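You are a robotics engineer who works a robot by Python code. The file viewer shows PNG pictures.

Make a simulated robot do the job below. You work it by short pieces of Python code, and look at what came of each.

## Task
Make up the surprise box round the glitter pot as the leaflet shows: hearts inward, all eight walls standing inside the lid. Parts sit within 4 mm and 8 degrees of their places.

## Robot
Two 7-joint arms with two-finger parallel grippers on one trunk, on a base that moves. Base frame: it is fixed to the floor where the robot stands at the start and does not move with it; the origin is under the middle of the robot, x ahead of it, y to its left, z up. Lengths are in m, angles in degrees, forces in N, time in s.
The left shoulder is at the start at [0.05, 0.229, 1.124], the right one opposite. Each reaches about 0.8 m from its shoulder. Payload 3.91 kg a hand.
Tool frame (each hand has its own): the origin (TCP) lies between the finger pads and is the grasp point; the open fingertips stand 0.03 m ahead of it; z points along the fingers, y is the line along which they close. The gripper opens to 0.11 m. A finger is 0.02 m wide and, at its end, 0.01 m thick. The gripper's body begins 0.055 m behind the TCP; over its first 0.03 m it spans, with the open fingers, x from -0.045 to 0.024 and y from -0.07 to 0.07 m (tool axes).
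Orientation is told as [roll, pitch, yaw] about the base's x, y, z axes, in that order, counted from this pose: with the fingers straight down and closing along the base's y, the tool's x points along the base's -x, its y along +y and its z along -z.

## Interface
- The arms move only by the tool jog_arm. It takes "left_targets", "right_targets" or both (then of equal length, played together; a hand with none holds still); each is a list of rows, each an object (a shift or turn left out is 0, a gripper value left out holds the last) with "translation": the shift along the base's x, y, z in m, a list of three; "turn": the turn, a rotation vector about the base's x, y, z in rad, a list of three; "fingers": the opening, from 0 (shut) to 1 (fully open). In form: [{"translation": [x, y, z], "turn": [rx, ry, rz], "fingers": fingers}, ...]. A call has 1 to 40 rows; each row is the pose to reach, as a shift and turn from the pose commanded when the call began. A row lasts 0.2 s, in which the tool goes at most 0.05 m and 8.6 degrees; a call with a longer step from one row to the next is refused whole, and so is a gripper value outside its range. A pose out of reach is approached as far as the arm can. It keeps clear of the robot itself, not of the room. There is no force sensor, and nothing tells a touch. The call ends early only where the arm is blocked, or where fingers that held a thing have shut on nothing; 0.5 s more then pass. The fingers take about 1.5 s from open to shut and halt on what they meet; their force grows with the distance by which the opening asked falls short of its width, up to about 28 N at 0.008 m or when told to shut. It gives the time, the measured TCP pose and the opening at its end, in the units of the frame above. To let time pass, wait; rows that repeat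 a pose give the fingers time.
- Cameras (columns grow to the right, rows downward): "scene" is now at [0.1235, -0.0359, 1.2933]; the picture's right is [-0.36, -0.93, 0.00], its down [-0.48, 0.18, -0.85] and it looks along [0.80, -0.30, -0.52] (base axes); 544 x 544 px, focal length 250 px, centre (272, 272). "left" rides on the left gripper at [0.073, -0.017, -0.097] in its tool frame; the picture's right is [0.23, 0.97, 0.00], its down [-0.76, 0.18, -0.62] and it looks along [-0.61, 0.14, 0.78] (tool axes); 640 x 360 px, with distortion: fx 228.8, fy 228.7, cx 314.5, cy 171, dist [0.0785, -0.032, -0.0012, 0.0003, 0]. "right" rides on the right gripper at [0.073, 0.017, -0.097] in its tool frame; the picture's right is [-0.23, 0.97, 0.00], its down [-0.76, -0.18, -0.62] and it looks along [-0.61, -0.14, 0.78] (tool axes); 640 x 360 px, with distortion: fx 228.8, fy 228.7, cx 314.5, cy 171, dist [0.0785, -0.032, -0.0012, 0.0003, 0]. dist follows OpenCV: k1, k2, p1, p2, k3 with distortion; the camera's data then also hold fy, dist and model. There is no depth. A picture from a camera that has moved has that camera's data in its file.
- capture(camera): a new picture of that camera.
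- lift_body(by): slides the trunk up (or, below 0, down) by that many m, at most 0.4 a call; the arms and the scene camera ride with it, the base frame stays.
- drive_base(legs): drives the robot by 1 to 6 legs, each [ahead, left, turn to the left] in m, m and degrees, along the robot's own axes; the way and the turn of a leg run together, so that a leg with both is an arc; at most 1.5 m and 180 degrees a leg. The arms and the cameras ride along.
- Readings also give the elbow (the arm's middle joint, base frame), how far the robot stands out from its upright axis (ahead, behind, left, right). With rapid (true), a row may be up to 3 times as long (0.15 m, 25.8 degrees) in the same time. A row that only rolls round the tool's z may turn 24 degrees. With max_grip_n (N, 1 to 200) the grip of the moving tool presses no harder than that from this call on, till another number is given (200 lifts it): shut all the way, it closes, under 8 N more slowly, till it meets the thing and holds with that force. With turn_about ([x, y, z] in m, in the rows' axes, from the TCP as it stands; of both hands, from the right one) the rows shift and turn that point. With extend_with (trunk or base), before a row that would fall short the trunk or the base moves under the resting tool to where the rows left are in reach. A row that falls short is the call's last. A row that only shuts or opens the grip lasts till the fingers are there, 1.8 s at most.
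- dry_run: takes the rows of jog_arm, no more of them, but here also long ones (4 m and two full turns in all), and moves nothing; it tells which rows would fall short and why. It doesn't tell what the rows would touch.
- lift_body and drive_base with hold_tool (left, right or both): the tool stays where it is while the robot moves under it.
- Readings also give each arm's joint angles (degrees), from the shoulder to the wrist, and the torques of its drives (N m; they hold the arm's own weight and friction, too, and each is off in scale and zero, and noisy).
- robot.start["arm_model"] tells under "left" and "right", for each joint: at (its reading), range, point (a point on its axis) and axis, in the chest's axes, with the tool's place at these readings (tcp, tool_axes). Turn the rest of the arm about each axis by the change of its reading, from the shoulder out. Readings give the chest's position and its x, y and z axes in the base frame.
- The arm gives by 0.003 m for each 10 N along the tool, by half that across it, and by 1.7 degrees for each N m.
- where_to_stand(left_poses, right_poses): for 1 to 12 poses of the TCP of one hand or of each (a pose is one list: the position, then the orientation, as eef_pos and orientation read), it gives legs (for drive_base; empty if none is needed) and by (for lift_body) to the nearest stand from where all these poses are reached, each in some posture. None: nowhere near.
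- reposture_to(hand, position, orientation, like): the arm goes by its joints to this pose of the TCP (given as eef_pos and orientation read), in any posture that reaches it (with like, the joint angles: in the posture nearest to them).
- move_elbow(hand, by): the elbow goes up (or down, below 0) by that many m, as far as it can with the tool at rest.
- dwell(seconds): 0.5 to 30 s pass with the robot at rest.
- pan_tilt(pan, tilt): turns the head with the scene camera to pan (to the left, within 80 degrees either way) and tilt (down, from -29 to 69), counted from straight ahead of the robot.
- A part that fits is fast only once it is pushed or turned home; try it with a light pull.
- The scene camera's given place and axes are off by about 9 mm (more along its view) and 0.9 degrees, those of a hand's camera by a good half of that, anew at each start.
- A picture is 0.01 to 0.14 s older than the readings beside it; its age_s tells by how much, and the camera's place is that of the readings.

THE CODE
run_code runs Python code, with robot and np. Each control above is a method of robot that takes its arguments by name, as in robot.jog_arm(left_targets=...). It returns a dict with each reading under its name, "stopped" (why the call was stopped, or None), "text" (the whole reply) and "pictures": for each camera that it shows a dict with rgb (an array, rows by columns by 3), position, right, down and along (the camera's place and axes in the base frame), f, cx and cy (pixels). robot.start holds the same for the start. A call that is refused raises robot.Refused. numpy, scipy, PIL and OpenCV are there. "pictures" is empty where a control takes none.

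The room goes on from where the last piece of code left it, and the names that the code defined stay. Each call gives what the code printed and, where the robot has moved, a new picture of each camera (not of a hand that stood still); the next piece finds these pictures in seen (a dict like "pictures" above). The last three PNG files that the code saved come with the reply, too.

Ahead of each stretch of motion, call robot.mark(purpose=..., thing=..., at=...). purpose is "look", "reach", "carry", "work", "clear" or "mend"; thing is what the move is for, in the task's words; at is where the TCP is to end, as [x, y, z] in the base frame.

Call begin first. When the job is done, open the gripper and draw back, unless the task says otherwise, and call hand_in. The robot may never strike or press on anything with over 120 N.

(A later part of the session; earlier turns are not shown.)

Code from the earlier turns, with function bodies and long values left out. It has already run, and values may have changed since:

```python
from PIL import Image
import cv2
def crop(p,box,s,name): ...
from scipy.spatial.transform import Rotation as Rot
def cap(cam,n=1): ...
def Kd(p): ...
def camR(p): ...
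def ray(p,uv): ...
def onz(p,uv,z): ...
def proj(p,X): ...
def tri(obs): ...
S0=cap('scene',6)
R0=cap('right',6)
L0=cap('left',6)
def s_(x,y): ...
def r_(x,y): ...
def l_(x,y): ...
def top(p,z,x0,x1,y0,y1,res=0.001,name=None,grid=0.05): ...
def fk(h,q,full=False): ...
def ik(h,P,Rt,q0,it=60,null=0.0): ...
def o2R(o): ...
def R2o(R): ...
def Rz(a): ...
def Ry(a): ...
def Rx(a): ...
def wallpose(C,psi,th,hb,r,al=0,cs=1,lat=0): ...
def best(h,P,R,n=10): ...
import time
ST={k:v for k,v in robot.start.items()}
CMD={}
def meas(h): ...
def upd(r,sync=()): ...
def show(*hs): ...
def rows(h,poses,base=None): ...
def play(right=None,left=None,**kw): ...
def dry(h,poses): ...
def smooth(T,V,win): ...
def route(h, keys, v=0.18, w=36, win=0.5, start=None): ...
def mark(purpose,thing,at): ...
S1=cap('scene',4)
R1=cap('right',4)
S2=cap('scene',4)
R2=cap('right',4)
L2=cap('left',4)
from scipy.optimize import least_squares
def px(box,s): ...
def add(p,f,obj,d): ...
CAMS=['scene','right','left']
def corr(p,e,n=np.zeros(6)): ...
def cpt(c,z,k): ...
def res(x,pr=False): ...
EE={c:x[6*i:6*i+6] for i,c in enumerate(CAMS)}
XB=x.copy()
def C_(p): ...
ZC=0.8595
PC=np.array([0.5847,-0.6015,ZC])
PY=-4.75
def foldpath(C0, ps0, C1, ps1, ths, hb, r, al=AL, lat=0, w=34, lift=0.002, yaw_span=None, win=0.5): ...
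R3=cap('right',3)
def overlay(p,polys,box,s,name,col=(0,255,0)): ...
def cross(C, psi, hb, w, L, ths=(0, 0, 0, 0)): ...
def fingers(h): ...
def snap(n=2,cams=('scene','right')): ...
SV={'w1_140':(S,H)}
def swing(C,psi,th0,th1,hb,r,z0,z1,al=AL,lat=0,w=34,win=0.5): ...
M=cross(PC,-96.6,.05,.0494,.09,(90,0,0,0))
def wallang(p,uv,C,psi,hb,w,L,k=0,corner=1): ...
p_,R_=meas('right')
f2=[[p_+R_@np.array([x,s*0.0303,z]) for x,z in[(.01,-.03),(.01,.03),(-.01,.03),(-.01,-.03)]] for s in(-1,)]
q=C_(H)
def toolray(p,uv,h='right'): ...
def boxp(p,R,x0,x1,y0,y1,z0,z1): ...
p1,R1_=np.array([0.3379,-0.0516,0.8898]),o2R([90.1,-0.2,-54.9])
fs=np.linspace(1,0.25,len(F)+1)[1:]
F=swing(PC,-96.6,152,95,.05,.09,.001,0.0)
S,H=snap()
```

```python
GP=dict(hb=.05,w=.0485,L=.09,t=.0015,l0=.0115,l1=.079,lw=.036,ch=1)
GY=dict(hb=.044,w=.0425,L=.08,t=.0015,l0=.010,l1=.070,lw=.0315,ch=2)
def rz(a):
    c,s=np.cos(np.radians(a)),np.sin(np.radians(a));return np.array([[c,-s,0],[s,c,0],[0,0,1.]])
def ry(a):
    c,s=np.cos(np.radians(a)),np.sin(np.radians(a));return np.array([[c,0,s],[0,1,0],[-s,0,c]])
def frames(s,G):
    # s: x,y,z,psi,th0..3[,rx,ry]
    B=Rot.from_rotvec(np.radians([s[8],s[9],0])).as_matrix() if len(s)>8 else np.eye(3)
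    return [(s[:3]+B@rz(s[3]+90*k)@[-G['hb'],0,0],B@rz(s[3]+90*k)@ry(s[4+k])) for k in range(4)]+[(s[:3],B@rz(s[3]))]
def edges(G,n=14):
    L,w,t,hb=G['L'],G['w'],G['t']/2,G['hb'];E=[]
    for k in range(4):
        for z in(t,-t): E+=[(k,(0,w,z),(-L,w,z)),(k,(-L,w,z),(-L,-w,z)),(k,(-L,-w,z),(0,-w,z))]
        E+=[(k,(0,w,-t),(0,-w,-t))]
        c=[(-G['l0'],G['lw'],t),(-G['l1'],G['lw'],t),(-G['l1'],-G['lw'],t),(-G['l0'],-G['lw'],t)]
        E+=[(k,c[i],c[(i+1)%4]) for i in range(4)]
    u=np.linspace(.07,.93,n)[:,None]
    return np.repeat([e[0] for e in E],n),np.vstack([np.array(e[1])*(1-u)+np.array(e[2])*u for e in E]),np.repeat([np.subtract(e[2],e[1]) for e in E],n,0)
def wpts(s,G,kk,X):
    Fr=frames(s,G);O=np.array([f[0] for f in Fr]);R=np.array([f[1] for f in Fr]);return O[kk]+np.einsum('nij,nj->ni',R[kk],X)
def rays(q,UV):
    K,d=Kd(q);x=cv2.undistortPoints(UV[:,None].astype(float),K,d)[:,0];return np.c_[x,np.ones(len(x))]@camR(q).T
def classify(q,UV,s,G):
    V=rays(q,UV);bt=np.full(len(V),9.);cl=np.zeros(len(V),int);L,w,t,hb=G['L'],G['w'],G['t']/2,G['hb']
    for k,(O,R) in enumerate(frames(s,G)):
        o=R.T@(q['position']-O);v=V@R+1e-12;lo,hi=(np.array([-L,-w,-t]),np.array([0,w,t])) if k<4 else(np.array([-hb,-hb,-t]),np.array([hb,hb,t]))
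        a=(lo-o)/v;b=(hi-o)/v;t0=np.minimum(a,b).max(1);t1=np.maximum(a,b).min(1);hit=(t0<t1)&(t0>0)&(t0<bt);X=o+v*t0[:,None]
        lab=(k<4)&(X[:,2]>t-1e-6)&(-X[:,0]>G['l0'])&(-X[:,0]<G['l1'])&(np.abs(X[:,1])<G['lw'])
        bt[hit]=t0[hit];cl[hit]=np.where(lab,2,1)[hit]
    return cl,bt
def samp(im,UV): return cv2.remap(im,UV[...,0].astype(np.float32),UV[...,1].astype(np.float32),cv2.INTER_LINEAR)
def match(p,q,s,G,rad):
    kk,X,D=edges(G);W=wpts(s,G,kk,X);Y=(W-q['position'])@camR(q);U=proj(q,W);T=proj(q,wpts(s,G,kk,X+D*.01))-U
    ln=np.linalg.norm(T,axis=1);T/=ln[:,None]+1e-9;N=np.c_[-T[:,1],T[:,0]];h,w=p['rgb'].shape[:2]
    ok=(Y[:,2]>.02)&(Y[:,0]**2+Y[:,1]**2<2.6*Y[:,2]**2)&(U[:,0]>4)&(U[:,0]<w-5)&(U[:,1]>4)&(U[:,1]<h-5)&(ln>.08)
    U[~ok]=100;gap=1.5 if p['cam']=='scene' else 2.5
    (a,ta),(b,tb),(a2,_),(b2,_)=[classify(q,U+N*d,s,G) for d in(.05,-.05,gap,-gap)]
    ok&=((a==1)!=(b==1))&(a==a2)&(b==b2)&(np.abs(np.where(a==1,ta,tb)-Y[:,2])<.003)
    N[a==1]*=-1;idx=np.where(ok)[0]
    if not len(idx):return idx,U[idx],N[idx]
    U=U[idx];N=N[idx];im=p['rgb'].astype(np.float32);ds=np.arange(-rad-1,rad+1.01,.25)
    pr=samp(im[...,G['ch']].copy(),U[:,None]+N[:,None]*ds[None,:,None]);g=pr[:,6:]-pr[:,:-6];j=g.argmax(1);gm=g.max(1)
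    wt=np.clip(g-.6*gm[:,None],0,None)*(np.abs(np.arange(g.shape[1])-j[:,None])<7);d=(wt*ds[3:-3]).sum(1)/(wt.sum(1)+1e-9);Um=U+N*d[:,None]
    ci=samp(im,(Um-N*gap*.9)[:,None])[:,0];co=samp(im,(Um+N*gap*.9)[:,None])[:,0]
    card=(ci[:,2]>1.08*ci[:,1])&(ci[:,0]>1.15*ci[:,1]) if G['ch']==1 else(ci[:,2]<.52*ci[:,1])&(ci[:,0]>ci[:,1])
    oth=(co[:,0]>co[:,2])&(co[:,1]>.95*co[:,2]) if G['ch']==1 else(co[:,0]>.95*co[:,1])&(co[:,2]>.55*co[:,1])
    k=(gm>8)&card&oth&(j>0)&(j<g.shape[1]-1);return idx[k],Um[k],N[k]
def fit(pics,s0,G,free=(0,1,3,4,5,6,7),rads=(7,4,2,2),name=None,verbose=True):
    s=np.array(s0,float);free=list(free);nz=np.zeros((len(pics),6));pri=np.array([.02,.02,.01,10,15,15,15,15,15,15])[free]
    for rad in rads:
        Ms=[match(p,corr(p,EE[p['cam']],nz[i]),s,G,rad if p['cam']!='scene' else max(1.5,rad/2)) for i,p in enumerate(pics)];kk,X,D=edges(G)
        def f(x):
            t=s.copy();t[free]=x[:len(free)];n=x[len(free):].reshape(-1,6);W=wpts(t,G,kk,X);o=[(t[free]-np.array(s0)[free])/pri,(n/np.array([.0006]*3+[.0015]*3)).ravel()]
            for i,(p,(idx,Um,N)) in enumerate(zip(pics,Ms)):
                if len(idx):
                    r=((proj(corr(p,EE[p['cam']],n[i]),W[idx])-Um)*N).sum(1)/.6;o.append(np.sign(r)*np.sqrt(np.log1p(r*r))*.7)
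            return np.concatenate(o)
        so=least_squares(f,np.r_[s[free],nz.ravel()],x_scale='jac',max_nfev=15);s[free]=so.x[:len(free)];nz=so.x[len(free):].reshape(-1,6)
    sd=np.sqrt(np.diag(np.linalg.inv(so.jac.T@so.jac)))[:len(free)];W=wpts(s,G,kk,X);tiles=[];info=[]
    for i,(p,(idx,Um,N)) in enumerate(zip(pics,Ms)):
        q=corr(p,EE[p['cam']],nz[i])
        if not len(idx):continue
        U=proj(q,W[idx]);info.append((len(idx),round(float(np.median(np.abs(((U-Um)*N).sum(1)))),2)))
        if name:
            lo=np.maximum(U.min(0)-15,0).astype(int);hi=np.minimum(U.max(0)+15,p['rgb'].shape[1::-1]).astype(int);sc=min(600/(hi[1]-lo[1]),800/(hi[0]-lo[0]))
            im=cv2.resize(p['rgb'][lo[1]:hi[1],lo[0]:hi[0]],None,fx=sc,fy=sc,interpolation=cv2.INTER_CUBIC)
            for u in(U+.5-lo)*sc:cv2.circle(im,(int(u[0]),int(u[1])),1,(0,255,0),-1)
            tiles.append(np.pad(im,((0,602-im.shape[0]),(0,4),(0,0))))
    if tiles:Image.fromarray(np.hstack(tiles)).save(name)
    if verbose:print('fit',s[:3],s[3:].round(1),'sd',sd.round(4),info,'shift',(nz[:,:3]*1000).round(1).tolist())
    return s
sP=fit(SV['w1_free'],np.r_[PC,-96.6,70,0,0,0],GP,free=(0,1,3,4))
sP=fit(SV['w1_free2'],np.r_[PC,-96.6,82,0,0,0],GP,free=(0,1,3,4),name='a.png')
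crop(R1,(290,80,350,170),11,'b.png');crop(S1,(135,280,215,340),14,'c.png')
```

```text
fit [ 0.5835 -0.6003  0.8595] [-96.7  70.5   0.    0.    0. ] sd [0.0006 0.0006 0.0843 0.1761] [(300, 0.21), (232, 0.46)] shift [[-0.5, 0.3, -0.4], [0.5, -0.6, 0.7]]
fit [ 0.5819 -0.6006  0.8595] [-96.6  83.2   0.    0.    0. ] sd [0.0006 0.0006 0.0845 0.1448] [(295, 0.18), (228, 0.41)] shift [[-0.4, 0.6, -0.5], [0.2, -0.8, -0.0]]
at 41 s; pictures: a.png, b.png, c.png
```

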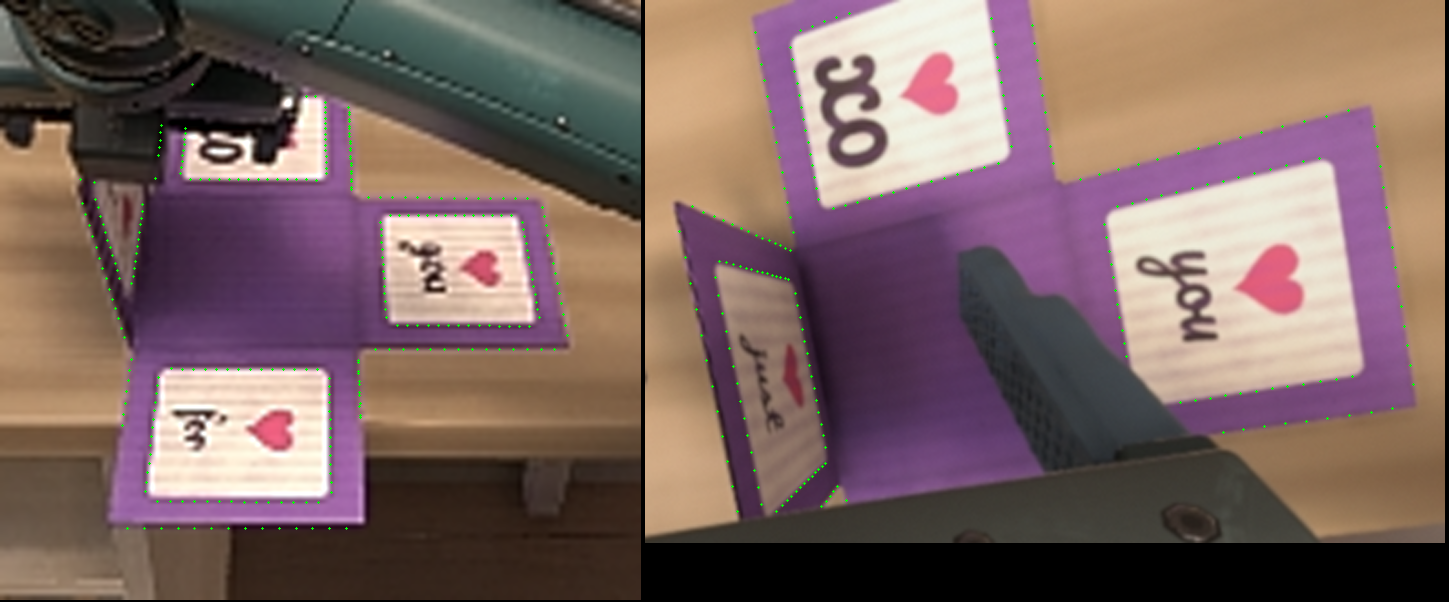

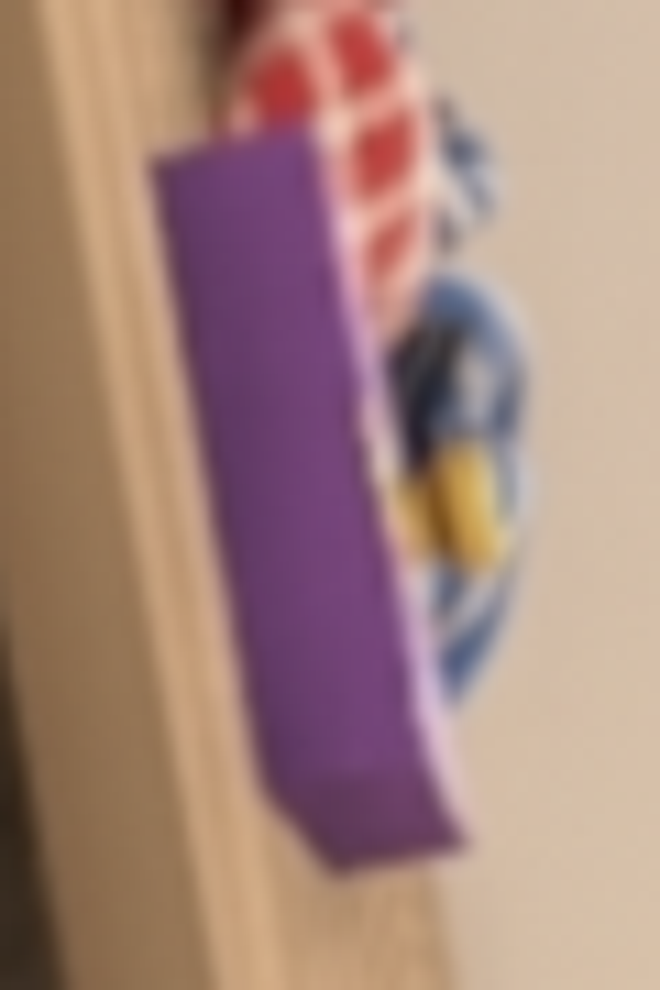

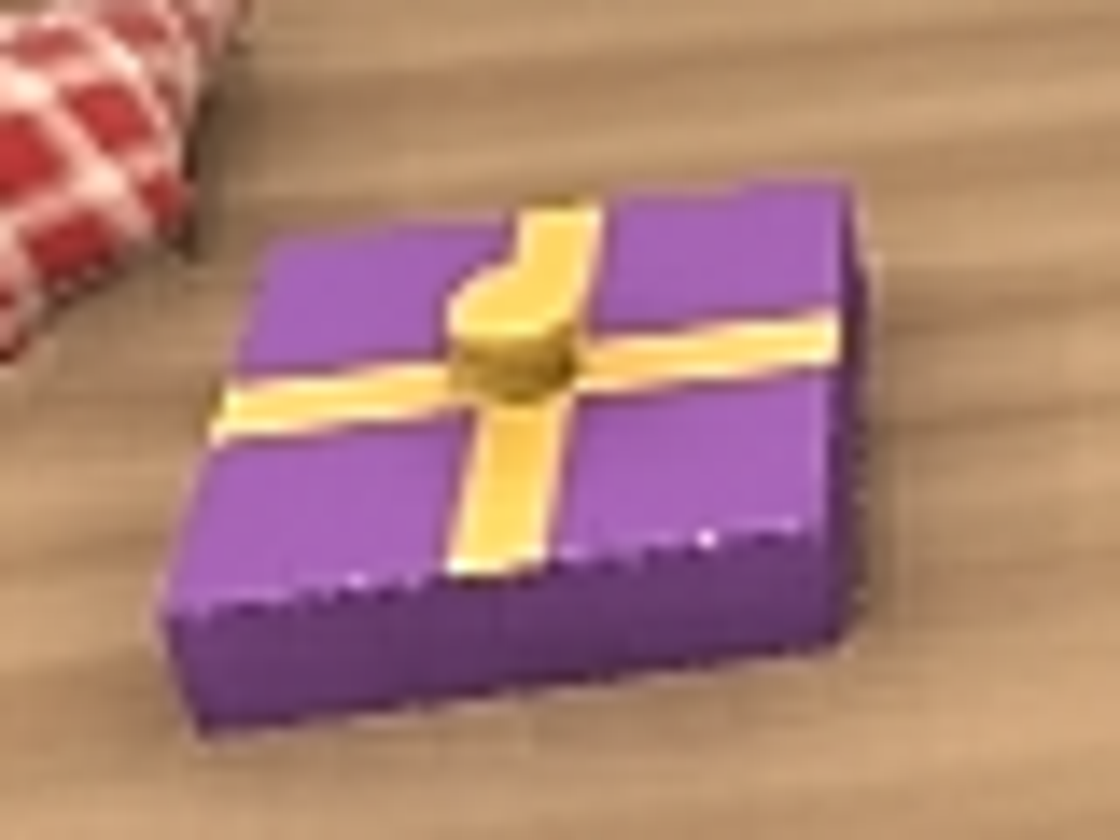

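```python
GK=['hb','w','L','t','l0','l1','lw']
def calib(groups,G0,its=3):
    # groups: [pics,s,free]; z shared
    G=dict(G0);E=np.array([EE[c] for c in CAMS]);z=groups[0][1][2];npic=sum(len(g[0]) for g in groups);nz=np.zeros((npic,6))
    for it in range(its):
        Ms=[];i=0
        for pics,s,fr in groups:
            for p in pics: Ms.append(match(p,corr(p,E[CAMS.index(p['cam'])],nz[i]),s,G,1.5 if p['cam']=='scene' else(5 if it==0 else 2)));i+=1
        def un(x):
            E=x[:18].reshape(3,6);Gn=dict(G);Gn.update(zip(GK,x[18:25]));z=x[25];n=x[26:26+6*npic].reshape(-1,6);j=26+6*npic;ss=[]
            for pics,s,fr in groups:
                t=s.copy();t[2]=z;t[list(fr)]=x[j:j+len(fr)];j+=len(fr);ss.append(t)
            return E,Gn,z,n,ss
        def f(x):
            E,Gn,z,n,ss=un(x);kk,X,D=edges(Gn);o=[((E-XB[:18].reshape(3,6))/sd0).ravel(),(n/np.array([.0006]*3+[.0015]*3)).ravel()];i=0
            for (pics,_,_),s in zip(groups,ss):
                W=wpts(s,Gn,kk,X)
                for p in pics:
                    idx,Um,N=Ms[i]
                    if len(idx):
                        r=((proj(corr(p,E[CAMS.index(p['cam'])],n[i]),W[idx])-Um)*N).sum(1)/.5;o.append(np.sign(r)*np.sqrt(np.log1p(r*r))*.7)
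                    i+=1
            return np.concatenate(o)
        x=np.r_[E.ravel(),[G[k] for k in GK],z,nz.ravel(),np.concatenate([g[1][list(g[2])] for g in groups])]
        so=least_squares(f,x,x_scale='jac',max_nfev=8);E,G,z,nz,ss=un(so.x)
        for g,s in zip(groups,ss):g[1]=s
    sdv=np.sqrt(np.diag(np.linalg.pinv(so.jac.T@so.jac)));print('cost',so.cost,len(so.fun));print(E,sdv[:18].reshape(3,6));print({k:round(G[k],5) for k in GK},z,sdv[18:26])
    for g in groups:print(g[1][:3],g[1][3:].round(2))
    print((nz[:,:3]*1000).round(1).tolist());return E,G,z
sd0=np.array([[.003,.003,.004,.004,.004,.004]]*3)
gr=[[[S1,S2,R2,L2,R3,R0,L0],np.r_[PC,PY,0,0,0,0],(0,1,3)]]
for k,a,fr in[('w1_140',140,(0,1,2,3,4,8)),('w1_90',90,(0,1,3,4)),('w1_free',70.5,(0,1,3,4)),('w1_152',152,(0,1,2,3,4,8)),('w1_free2',83.2,(0,1,3,4))]:
    gr.append([list(SV[k]),fit(SV[k],np.r_[PC,-96.6,a,0,0,0,0,0],GP,free=fr,verbose=False),fr])
t=time.time();E_,G_,z_=calib(gr,GP);print(time.time()-t)
def lidfit(obs,x0):
    def f(x):
        return np.concatenate([proj(C_(p),np.array([x[0],x[1],ZT+top*x[4]])+rz(x[2])@[a*x[3],b*x[3],0])[0]-uv for p,(a,b,top),uv in obs])
    so=least_squares(f,x0,x_scale='jac');print(so.x,so.fun.round(1));return so.x
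ZT=ZC-.001;a_=px((135,280),14);b_=px((290,80),11)
LOBS=[(S1,(-1,1,1),a_(155,610)),(S1,(-1,-1,1),a_(828,520)),(S1,(1,-1,1),a_(845,180)),(S1,(1,1,1),a_(270,235)),(S1,(-1,1,0),a_(203,740)),(S1,(-1,-1,0),a_(852,643)),(R1,(-1,1,0),b_(148,160)),(R1,(-1,1,1),b_(310,125)),(R1,(-1,-1,0),b_(255,775)),(R1,(1,-1,0),b_(333,880)),(R1,(1,-1,1),b_(472,845))]
LID=lidfit(LOBS,[.7,.03,-6,.058,.03])
```

```text
cost 142.35310614312098 3802
[[ 0.0045  0.0019 -0.0065  0.0183  0.0018 -0.0036]
 [-0.0003 -0.0012 -0.0002  0.0106  0.0144  0.0066]
 [-0.0011 -0.0018 -0.0072  0.0084 -0.0025 -0.0027]] [[0.001  0.0009 0.0015 0.0014 0.0014 0.0013]
 [0.0005 0.0006 0.0008 0.0011 0.001  0.0011]
 [0.0011 0.0013 0.0015 0.0023 0.002  0.0019]]
{'hb': np.float64(0.05009), 'w': np.float64(0.0487), 'L': np.float64(0.09007), 't': np.float64(0.00157), 'l0': np.float64(0.01213), 'l1': np.float64(0.07771), 'lw': np.float64(0.03541)} 0.8607379054315359 [0.0002 0.0001 0.0002 0.0001 0.0001 0.0002 0.0001 0.0006]
[ 0.5826 -0.6001  0.8607] [-4.79  0.    0.    0.    0.  ]
[ 0.5828 -0.6002  0.8617] [-96.56 139.75   0.     0.     0.     0.3    0.  ]
[ 0.5837 -0.6011  0.8607] [-96.65  90.16   0.     0.     0.     0.     0.  ]
[ 0.5836 -0.6007  0.8607] [-96.74  70.4    0.     0.     0.     0.     0.  ]
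[ 0.5827 -0.6016  0.8605] [-96.58 152.12   0.     0.     0.     0.08   0.  ]
[ 0.582  -0.601   0.8607] [-96.64  83.04   0.     0.     0.     0.     0.  ]
[[0.1, -0.1, 0.1], [-0.0, 0.0, -0.0], [-0.1, -0.6, -0.2], [0.2, -0.1, 0.0], [0.0, 0.5, 0.1], [-0.0, 0.2, -0.2], [-0.1, 0.1, -0.1], [-0.0, 0.0, -0.1], [0.1, -0.1, -0.0], [0.1, -0.1, 0.1], [-0.1, 0.1, 0.1], [-0.2, -0.1, 0.1], [0.2, 0.0, 0.6], [0.2, -0.0, -0.1], [0.0, -0.1, 0.2], [-0.1, 0.2, -0.2], [-0.1, -0.2, -0.5]]
17.571367025375366
[ 0.693   0.0161 -8.5115  0.0542  0.0275] [ 0.4  0.2 -0.6  0.4  0.1 -0.1  0.4  0.7 -0.2 -0.5 -0.6  0.   0.7 -0.3  0.6 -0.5  1.   1.   0.9 -0.6  0.1  0.2]
at 41 s; pictures: none, as the robot has not moved
```

```python
EE={c:E_[i] for i,c in enumerate(CAMS)};GP.update(G_);ZC=0.8607;ZT=0.860
LID=lidfit(LOBS,LID)
sP=fit(SV['w1_free2'],np.r_[PC[:2],ZC,-96.6,83,0,0,0],GP,free=(0,1,3,4))
TIP=(-0.008,0.029)
def forkpose(C,psi,th,ph,d,hb,r,al,lat=0):
    a=np.radians(al);rc=r-(TIP[1]*np.cos(a)-TIP[0]*np.sin(a));lc=lat+TIP[1]*np.sin(a)+TIP[0]*np.cos(a)
    K=np.array(C)+rz(psi)@(np.array([-hb,0,0])+ry(th)@np.array([-rc,lc,-0.0007]))
    R=wallpose(C,psi,ph,hb,r,al,1)[1]
    return K-R@np.array([TIP[0],-d/2,TIP[1]]),R
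def forkpar(s,th0,th1,ph1,ov):
    ph=th0+(ph1-th0)*(1-(1-s)**1.4);th=th0+(th1-th0)*s**1.6
    return th,ph,max(0.006,0.0035+ov*np.sin(np.radians(th-ph)))
def handpts(d):
    P=[]
    def bx(x0,x1,y0,y1,z0,z1,st=.003):
        g=np.meshgrid(*[np.linspace(a,b,int(abs(b-a)/st)+2) for a,b in((x0,x1),(y0,y1),(z0,z1))]);return np.stack([a.ravel() for a in g],1)
    return dict(inner=np.vstack([bx(-.01,.01,d/2,d/2+.01,.01,.03),bx(-.012,.012,d/2,d/2+.015,-.055,.01)]),body=np.vstack([bx(-.024,.024,-.054,.054,-.07,-.055),bx(-.045,-.024,-.022,.022,-.07,-.055)]))
def clear(pose,d,s,G,ks):
    o={}
    for n,P in handpts(d).items():
        W=pose[0]+P@pose[1].T
        for k in ks:
            O,R=frames(s,G)[k];X=(W-O)@R;e=np.maximum(np.maximum(np.array([-G['L'],-G['w'],-.0008])-X,X-np.array([0,G['w'],.0008])),0);o[n+str(k)]=round(float(np.linalg.norm(e,axis=1).min()*1000),1)
    return o
for u in np.linspace(0,1,11):
    th,ph,d=forkpar(u,129,158.5,90,.0205);print(round(th),round(ph),round(d,4),clear(forkpose(sP[:3],sP[3],th,ph,d,.05,.10,20),d,np.r_[sP[:4],th,90,90,90],GP,(1,2,3)))
```

```text
[ 0.6911  0.0177 -8.4316  0.0542  0.0276] [ 0.6  0.1 -0.5  0.3  0.2 -0.1  0.6  0.7 -0.  -0.6 -0.6 -0.1  0.6 -0.5  0.5 -0.8  1.   0.9  0.8 -0.6  0.1  0.2]
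fit [ 0.582  -0.601   0.8607] [-96.6  83.1   0.    0.    0. ] sd [0.0006 0.0006 0.0792 0.1283] [(297, 0.11), (244, 0.11)] shift [[-0.1, 0.2, -0.1], [-0.1, -0.2, -0.5]]
129 129 0.006 {'inner1': 23.4, 'inner2': 0.3, 'inner3': 29.6, 'body1': 7.6, 'body2': 7.0, 'body3': 53.4}
130 124 0.006 {'inner1': 24.5, 'inner2': 5.0, 'inner3': 29.6, 'body1': 9.5, 'body2': 9.4, 'body3': 54.5}
131 119 0.008 {'inner1': 25.5, 'inner2': 6.5, 'inner3': 29.6, 'body1': 11.8, 'body2': 12.2, 'body3': 55.7}
133 114 0.0104 {'inner1': 26.1, 'inner2': 6.5, 'inner3': 29.6, 'body1': 13.9, 'body2': 14.5, 'body3': 56.8}
136 109 0.0127 {'inner1': 26.4, 'inner2': 5.8, 'inner3': 29.6, 'body1': 15.2, 'body2': 16.0, 'body3': 57.7}
139 105 0.0149 {'inner1': 26.5, 'inner2': 4.6, 'inner3': 29.6, 'body1': 15.9, 'body2': 16.7, 'body3': 58.1}
142 101 0.017 {'inner1': 26.3, 'inner2': 3.0, 'inner3': 29.6, 'body1': 15.6, 'body2': 16.5, 'body3': 58.1}
146 97 0.0188 {'inner1': 25.8, 'inner2': 1.4, 'inner3': 29.6, 'body1': 14.6, 'body2': 15.5, 'body3': 57.5}
150 94 0.0204 {'inner1': 25.2, 'inner2': 0.0, 'inner3': 29.6, 'body1': 12.6, 'body2': 13.6, 'body3': 56.4}
154 92 0.0217 {'inner1': 24.2, 'inner2': 0.0, 'inner3': 29.6, 'body1': 9.9, 'body2': 10.7, 'body3': 54.7}
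158 90 0.0226 {'inner1': 22.8, 'inner2': 0.0, 'inner3': 29.6, 'body1': 5.9, 'body2': 6.8, 'body3': 52.5}
at 41 s; pictures: none, as the robot has not moved
```

```python
FW=0.11
def forkdown(C,psi,th0,th1,ph1,hb,r,al,lat=0,ov=.0205,T=1.3):
    ss=smooth([0,T],[[0],[1]],0.5)[:,0];out=[]
    for i,u in enumerate(ss):
        th,ph,d=forkpar(u,th0,th1,ph1,ov);dl=forkpar(ss[min(i+1,len(ss)-1)],th0,th1,ph1,ov)[2];dE=forkpar(1,th0,th1,ph1,ov)[2]
        lv=[x for x in(0.0125,(0.0125+dE)/2,dE) if x>=dl-1e-9][0]
        out.append((*forkpose(C,psi,th,ph,d,hb,r,al,lat),lv/FW))
    return out
def forkup(C,psi,th0,th1,ph1,hb,r,al,lat=0,ov=.0205,T=1.3):
    ss=smooth([0,T],[[1],[0]],0.5)[:,0];out=[]
    for i,u in enumerate(ss):
        th,ph,d=forkpar(max(u,0),th0,th1,ph1,ov);dE=forkpar(1,th0,th1,ph1,ov)[2]
        lv=[x for x in(0.007,0.0125,(0.0125+dE)/2,dE) if x>=d-1e-9][0]
        out.append((*forkpose(C,psi,th,ph,d,hb,r,al,lat),lv/FW))
    return out
C=sP[:3].copy();ps=sP[3]
g,R=wallpose(C,ps,83,.05,.10,20,1)
mark('reach','first wall of the purple cross',g)
play(right=route('right',[(g,R,0.2)])+[(g,R,0.0)]);show()
F=swing(C,ps,83,130,.05,.10,0,0.0003,al=20);D=forkdown(C,ps,130,157,90,.05,.10,20)
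print(dry('right',F+D))
mark('work','first wall of the purple cross',D[-1][0])
play(right=F+[(*F[-1],0.007/FW)]+D);show()
S,H=snap();SV['w1_fork']=(S,H)
sF=fit((S,H),np.r_[C,ps,157,0,0,0],GP,free=(0,1,3,4),name='a.png')
```

```text
right [ 0.588  -0.5375  0.9592] [7.3, 19.7, 176.0] w 0.0008 err mm [-1.2  1.8 -0.8] deg [0.1 0.1 0.2] 
  q [77.2, -9.4, -68.3, 65.1, 46.3, -103.4, -117.6] tq [15.49, -1.97, 4.57, 2.85, -0.19, 0.02, 0.04] t 44.2 chest [0.0491, -0.5609, 1.1246]
every row is in reach
right [ 0.5792 -0.6246  0.9251] [-1.0, 20.3, 172.8] w 0.0266 err mm [0.2 1.6 6.4] deg [ 0.9 -0.4 -0.2] 
  q [68.1, 9.7, -64.7, 85.6, 47.0, -98.8, -116.8] tq [10.13, -0.75, 1.63, 2.1, 0.5, -0.84, -0.17] t 48.8 chest [0.0496, -0.5615, 1.1249]
fit [ 0.5858 -0.5926  0.8607] [-96.8 155.6   0.    0.    0. ] sd [0.0007 0.0023 0.1392 1.2359] [(73, 0.24), (60, 0.16)] shift [[-0.0, -0.3, 0.0], [0.1, 0.1, 0.4]]
at 49 s; pictures: scene, right, a.png
```

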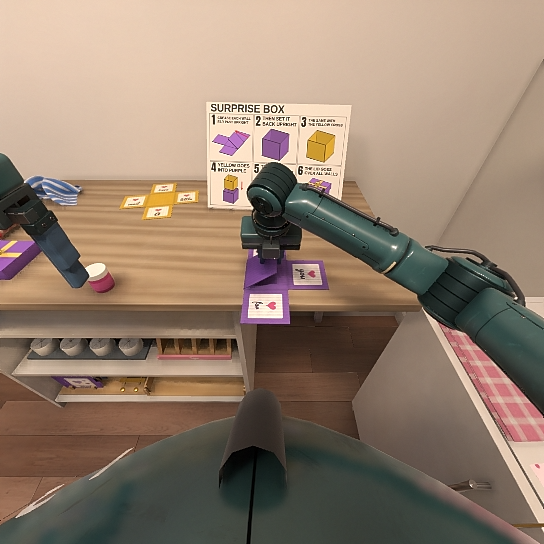

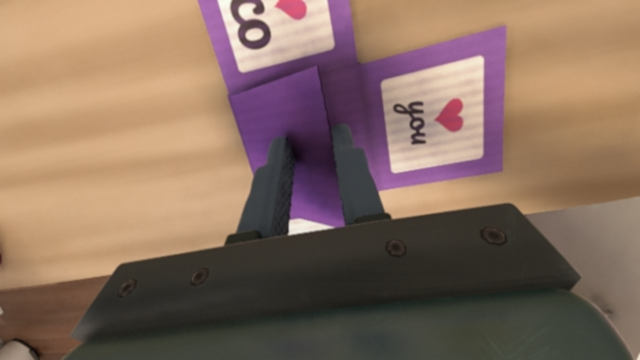

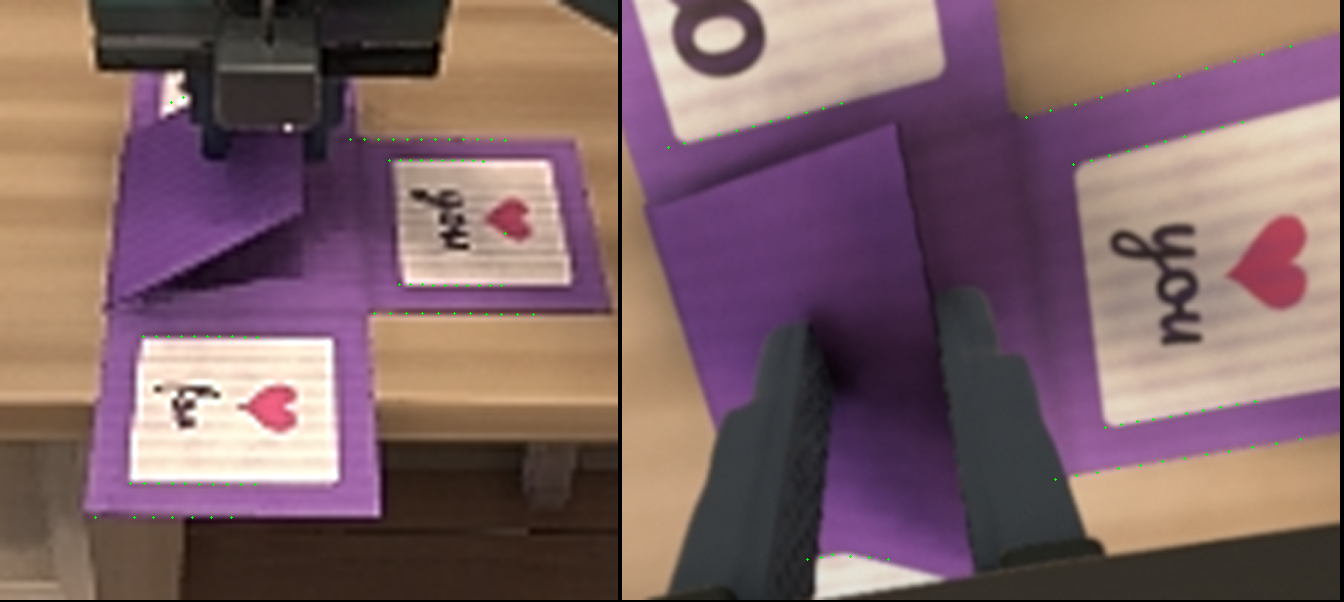

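```python
def fitg(pics,s0,G,free,dys=(0,),dths=(0,),k=0,name=None):
    bestn=-1
    for dy in dys:
        for dt in dths:
            s=np.array(s0,float);s[:3]+=rz(s[3]+90*k)@[dy,0,0];s[4+k]+=dt;s=fit(pics,s,G,free=free,verbose=False)
            n=sum(len(match(p,C_(p),s,G,1.0)[0]) for p in pics)
            if n>bestn:bestn,sb=n,s
    return fit(pics,sb,G,free=free,rads=(2,2),name=name)
sF=fitg((S,H),np.r_[C,ps,150,0,0,0],GP,(0,1,3,4),dys=(.012,.016),name='a.png')
p_,R_=meas('right');O,Rw=frames(sF,GP)[0]
print('contact in wall frame',Rw.T@(p_+R_@[TIP[0],-.0133,TIP[1]]-O),'tip in tool',R_.T@(O+Rw@[-.09,0,0]-p_))
print(wallang(H,(317.5,66),sF[:3],sF[3],.05,.0487,.09))
overlay(H,cross(sF[:3],sF[3],.05,.0487,.09,sF[4:8])+fingers('right'),(200,30,440,250),4.5,'b.png')
overlay(S,cross(sF[:3],sF[3],.05,.0487,.09,sF[4:8]),(230,235,310,300),14,'c.png')
```

```text
fit [ 0.5832 -0.6146  0.8607] [-96.8 145.    0.    0.    0. ] sd [0.0006 0.0006 0.0935 0.4387] [(212, 0.13), (155, 0.16)] shift [[-0.3, -0.2, 0.1], [0.3, 0.0, 0.3]]
contact in wall frame [-0.0582 -0.0002 -0.0016] tip in tool [-0.0018  0.0134  0.0128]
(np.float64(144.6), np.float64(0.3))
at 49 s; pictures: a.png, b.png, c.png
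```

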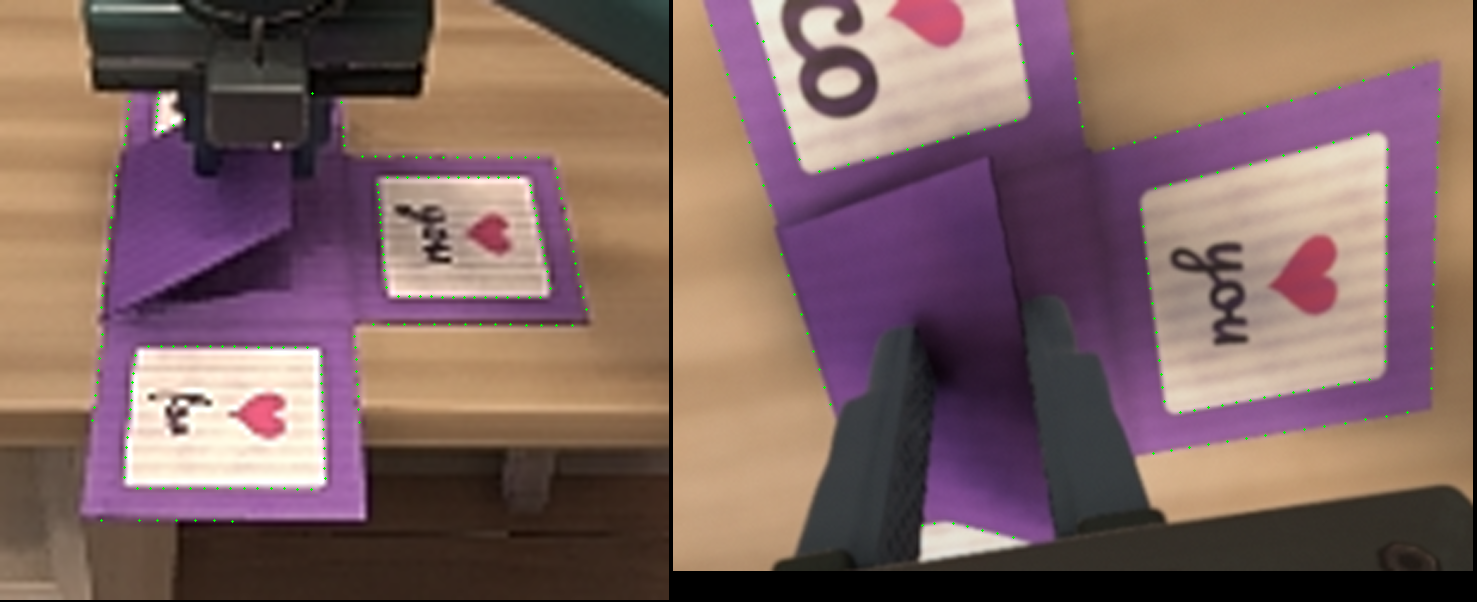

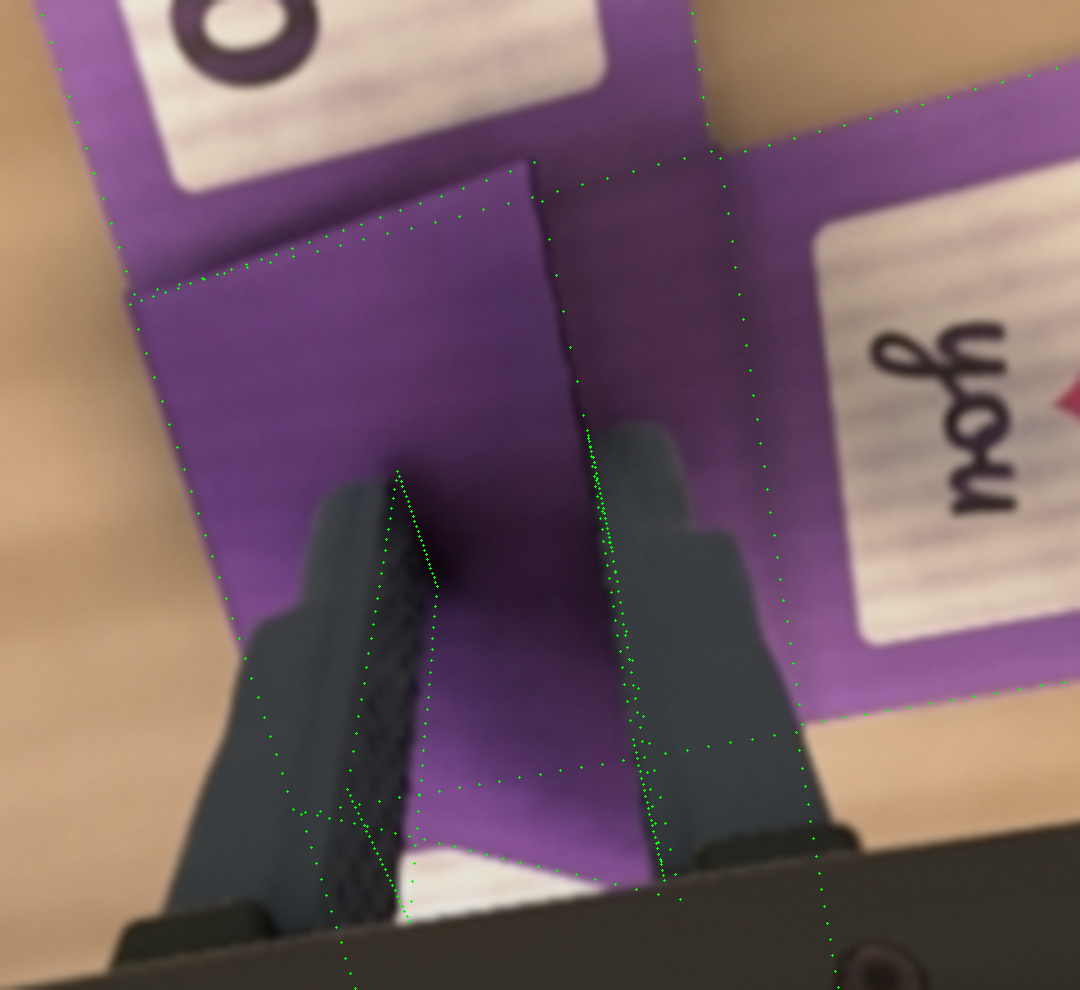

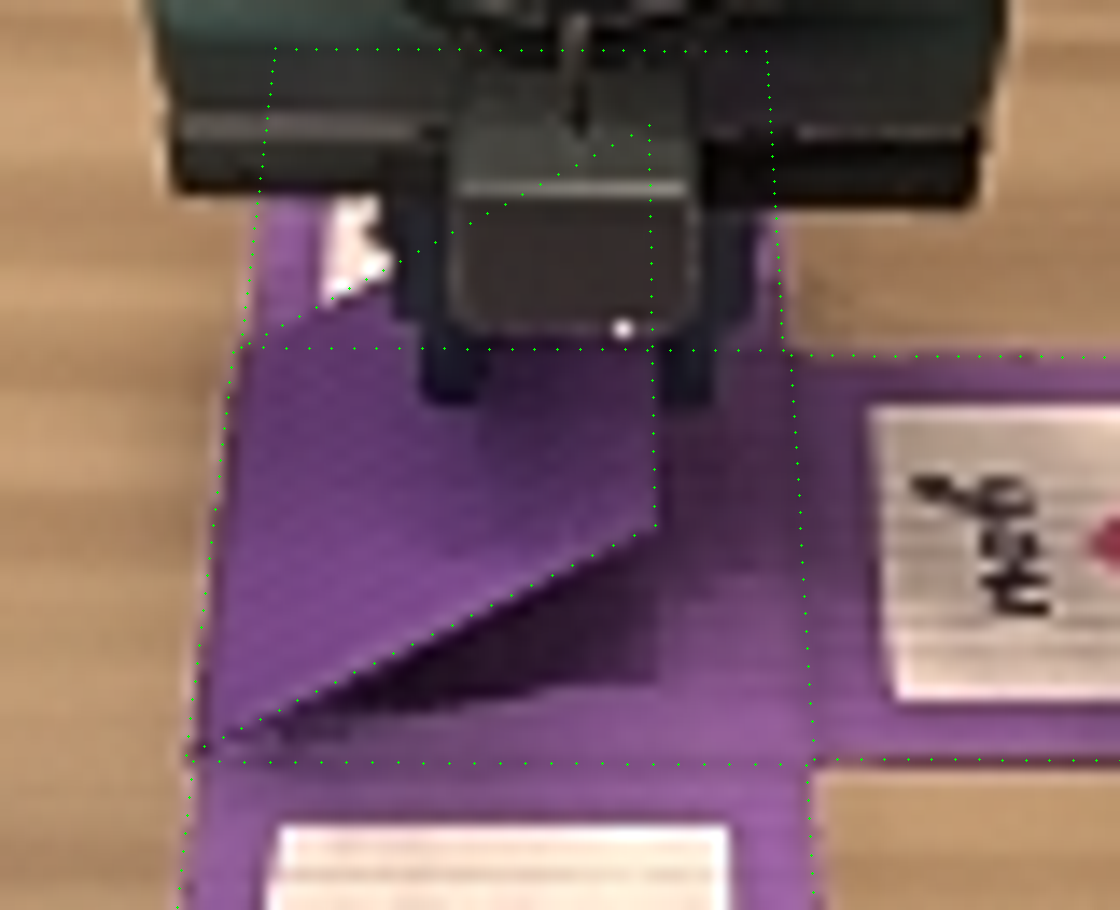

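```python
TIP=(-0.01,0.03)
def presspose(C,psi,th,ph,d,hb,rc,al,lc=0):
    K=np.array(C)+rz(psi)@(np.array([-hb,0,0])+ry(th)@np.array([-rc,lc,-0.0007]))
    R=wallpose(C,psi,ph,hb,.1,al,1)[1]
    return K-R@np.array([TIP[0],-d/2,TIP[1]]),R
print(Rw.T@(p_+R_@[TIP[0],-.0133,TIP[1]]-O))
C=sF[:3].copy();ps=sF[3];rc=0.0573
P=[(*presspose(C,ps,145,90,.033,.05,rc,20),.026/FW),(*presspose(C,ps,145,90,.040,.05,rc,20),.04/FW)]+[(*presspose(C,ps,t,90,.040,.05,rc,20),.04/FW) for t in(147,151,155,156.5)]
mark('mend','first wall of the purple cross',P[-1][0])
play(right=P);show()
S,H=snap();SV['w1_fork2']=(S,H)
sF=fitg((S,H),np.r_[C,ps,156,0,0,0],GP,(0,1,3,4),dys=(0,.006),name='a.png')
def contact(s,G,k=0):
    p_,R_=meas('right');O,Rw=frames(s,G)[k];d=ST['right_grip_width']
    print('contact in wall frame',Rw.T@(p_+R_@[TIP[0],-d/2,TIP[1]]-O),'rim in tool',R_.T@(O+Rw@[-G['L'],0,0]-p_),d/2)
contact(sF,GP)
overlay(H,cross(sF[:3],sF[3],.05,.0487,.09,sF[4:8]),(200,30,440,250),4.5,'b.png')
```

```text
[-0.0572 -0.0017 -0.0003]
right [ 0.5808 -0.6351  0.9141] [0.1, 19.8, 173.3] w 0.0405 err mm [ 1.1  1.5 -1.7] deg [-0.1  0.2  0. ] 
  q [67.5, 10.9, -65.2, 85.6, 47.0, -98.4, -117.7] tq [14.95, -1.29, 5.13, 3.18, -0.15, 0.1, 0.08] t 50.3 chest [0.0499, -0.5612, 1.124]
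fit [ 0.5822 -0.6192  0.8607] [-96.8 154.2   0.    0.    0. ] sd [0.0006 0.0006 0.0939 0.4685] [(202, 0.14), (150, 0.17)] shift [[-0.1, -0.1, 0.1], [0.2, -0.0, 0.4]]
contact in wall frame [-0.0507  0.0013  0.0004] rim in tool [-0.0053  0.0151  0.0132] 0.02025
at 50 s; pictures: scene, right, a.png, b.png
```

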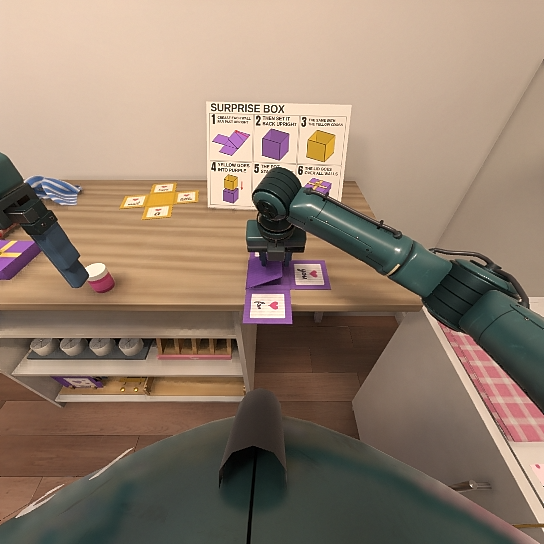

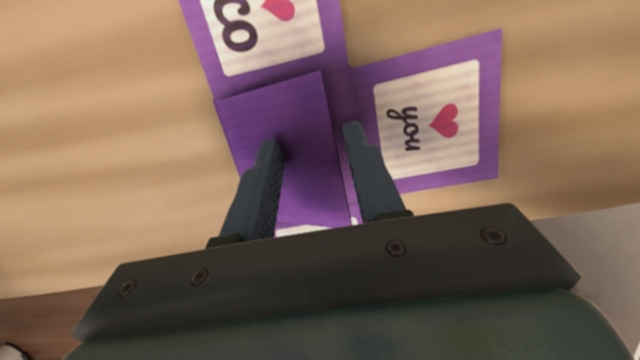

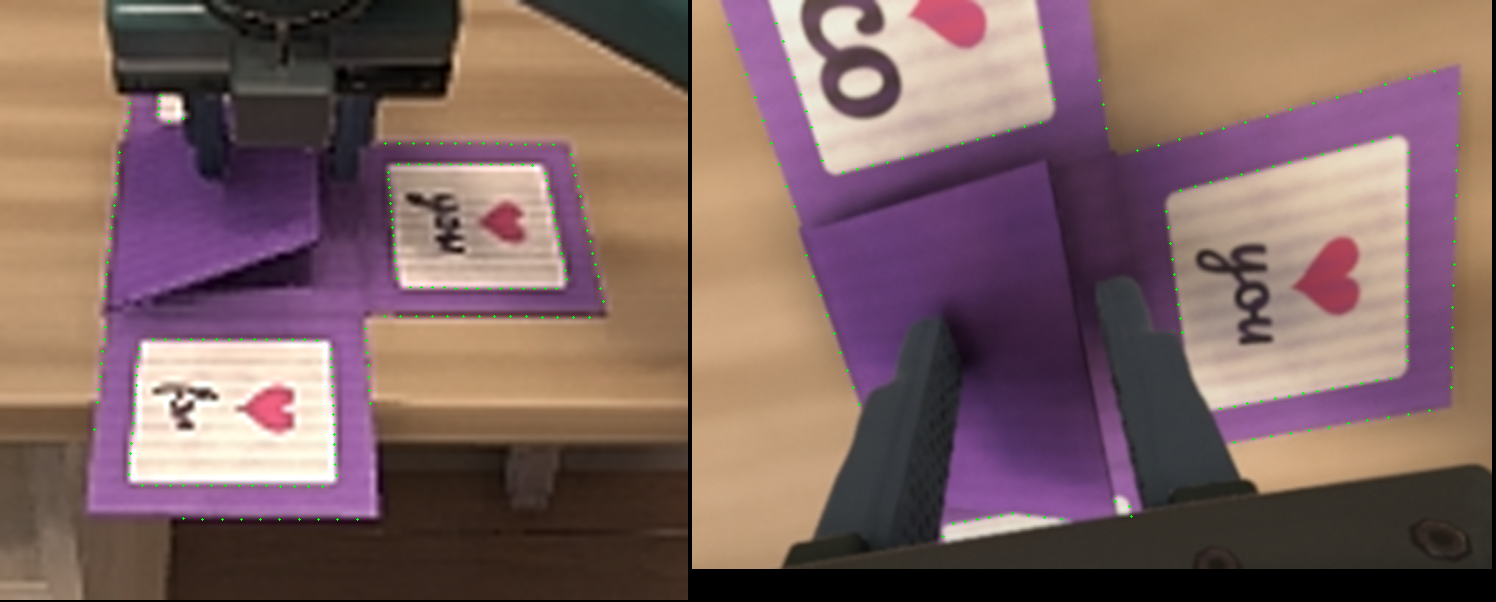

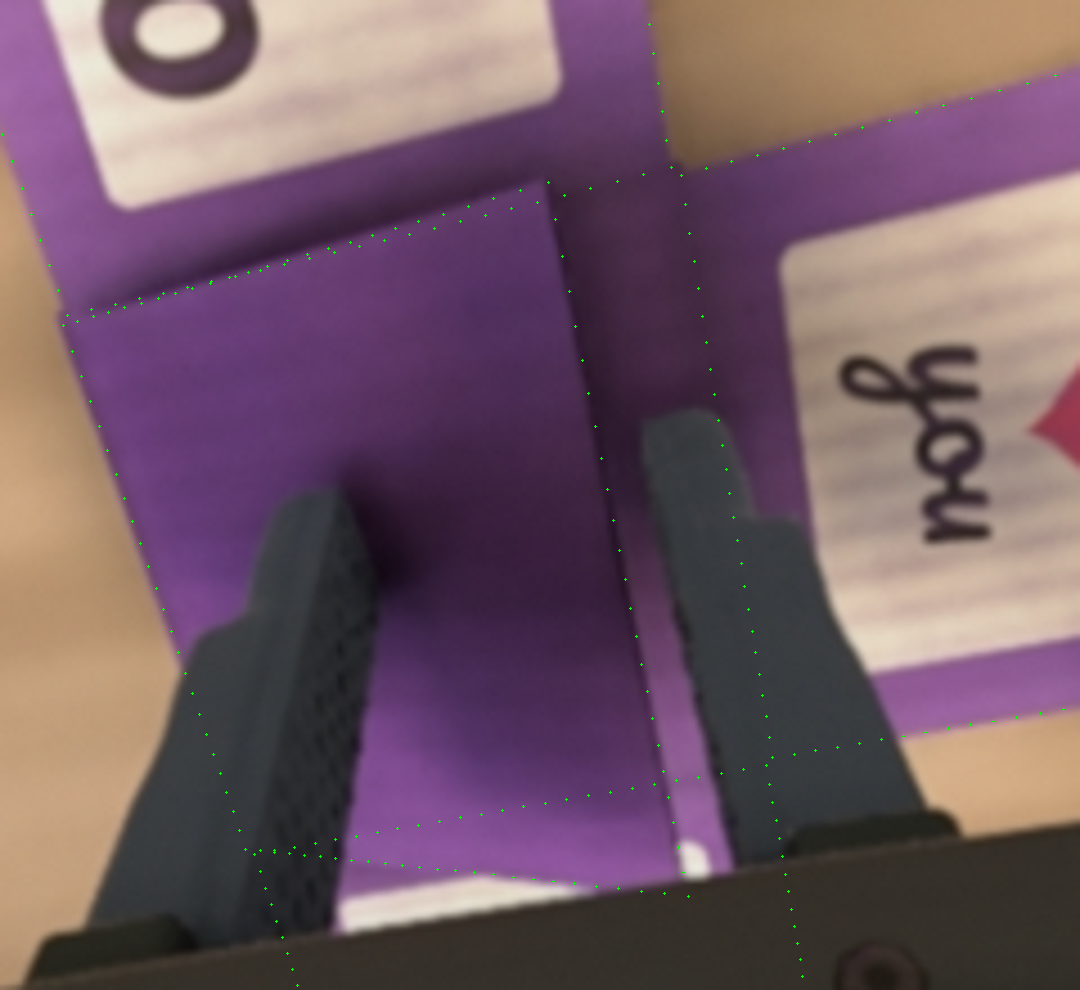

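```python
def wallang(p,uv,s,G,k=0,side=1,face=-1):
    q=C_(p);A=np.arange(40,180,.1);X=[s[:3]+rz(s[3]+90*k)@(np.array([-G['hb'],0,0])+ry(a)@[-G['L'],side*G['w'],face*G['t']/2]) for a in A];d=np.linalg.norm(proj(q,X)-uv,axis=1);return A[d.argmin()].round(1),d.min().round(1)
print(wallang(H,(320.8,69.5),sF,GP))
CMD['right']=(CMD['right'][0]+[0.0002,0.0012,0],CMD['right'][1])
C=sF[:3].copy();ps=sF[3];rc=0.0507
dp=presspose(C,ps,158.2,90,.04,.05,rc,20)[0]-presspose(C,ps,154.2,90,.04,.05,rc,20)[0]
p0,R=CMD['right'];mark('work','first wall of the purple cross',p0+dp)
play(right=[(p0+dp*.5,R),(p0+dp,R)]);show()
S,H=snap();SV['w1_fork3']=(S,H)
sF=fitg((S,H),np.r_[C,ps,158,0,0,0],GP,(0,1,3,4),dys=(0,.004))
contact(sF,GP)
overlay(H,cross(sF[:3],sF[3],.05,.0487,.09,sF[4:8]),(200,30,440,250),4.5,'b.png')
```

```text
(np.float64(154.4), np.float64(0.5))
right [ 0.5811 -0.6357  0.9119] [0.1, 19.8, 173.3] w 0.0405 err mm [ 1.4  1.1 -0.7] deg [-0.1  0.2  0. ] 
  q [67.2, 11.2, -65.3, 85.7, 46.8, -98.1, -117.7] tq [14.6, -0.78, 5.12, 3.28, -0.17, 0.13, 0.01] t 51.0 chest [0.0499, -0.5612, 1.124]
fit [ 0.5827 -0.6197  0.8607] [-96.7 158.1   0.    0.    0. ] sd [0.0006 0.0006 0.0945 0.6363] [(199, 0.15), (147, 0.15)] shift [[-0.1, -0.3, 0.2], [0.1, 0.3, 0.1]]
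contact in wall frame [-0.0499  0.0011 -0.001 ] rim in tool [-0.0063  0.0174  0.0165] 0.02025
at 51 s; pictures: scene, right, b.png
```

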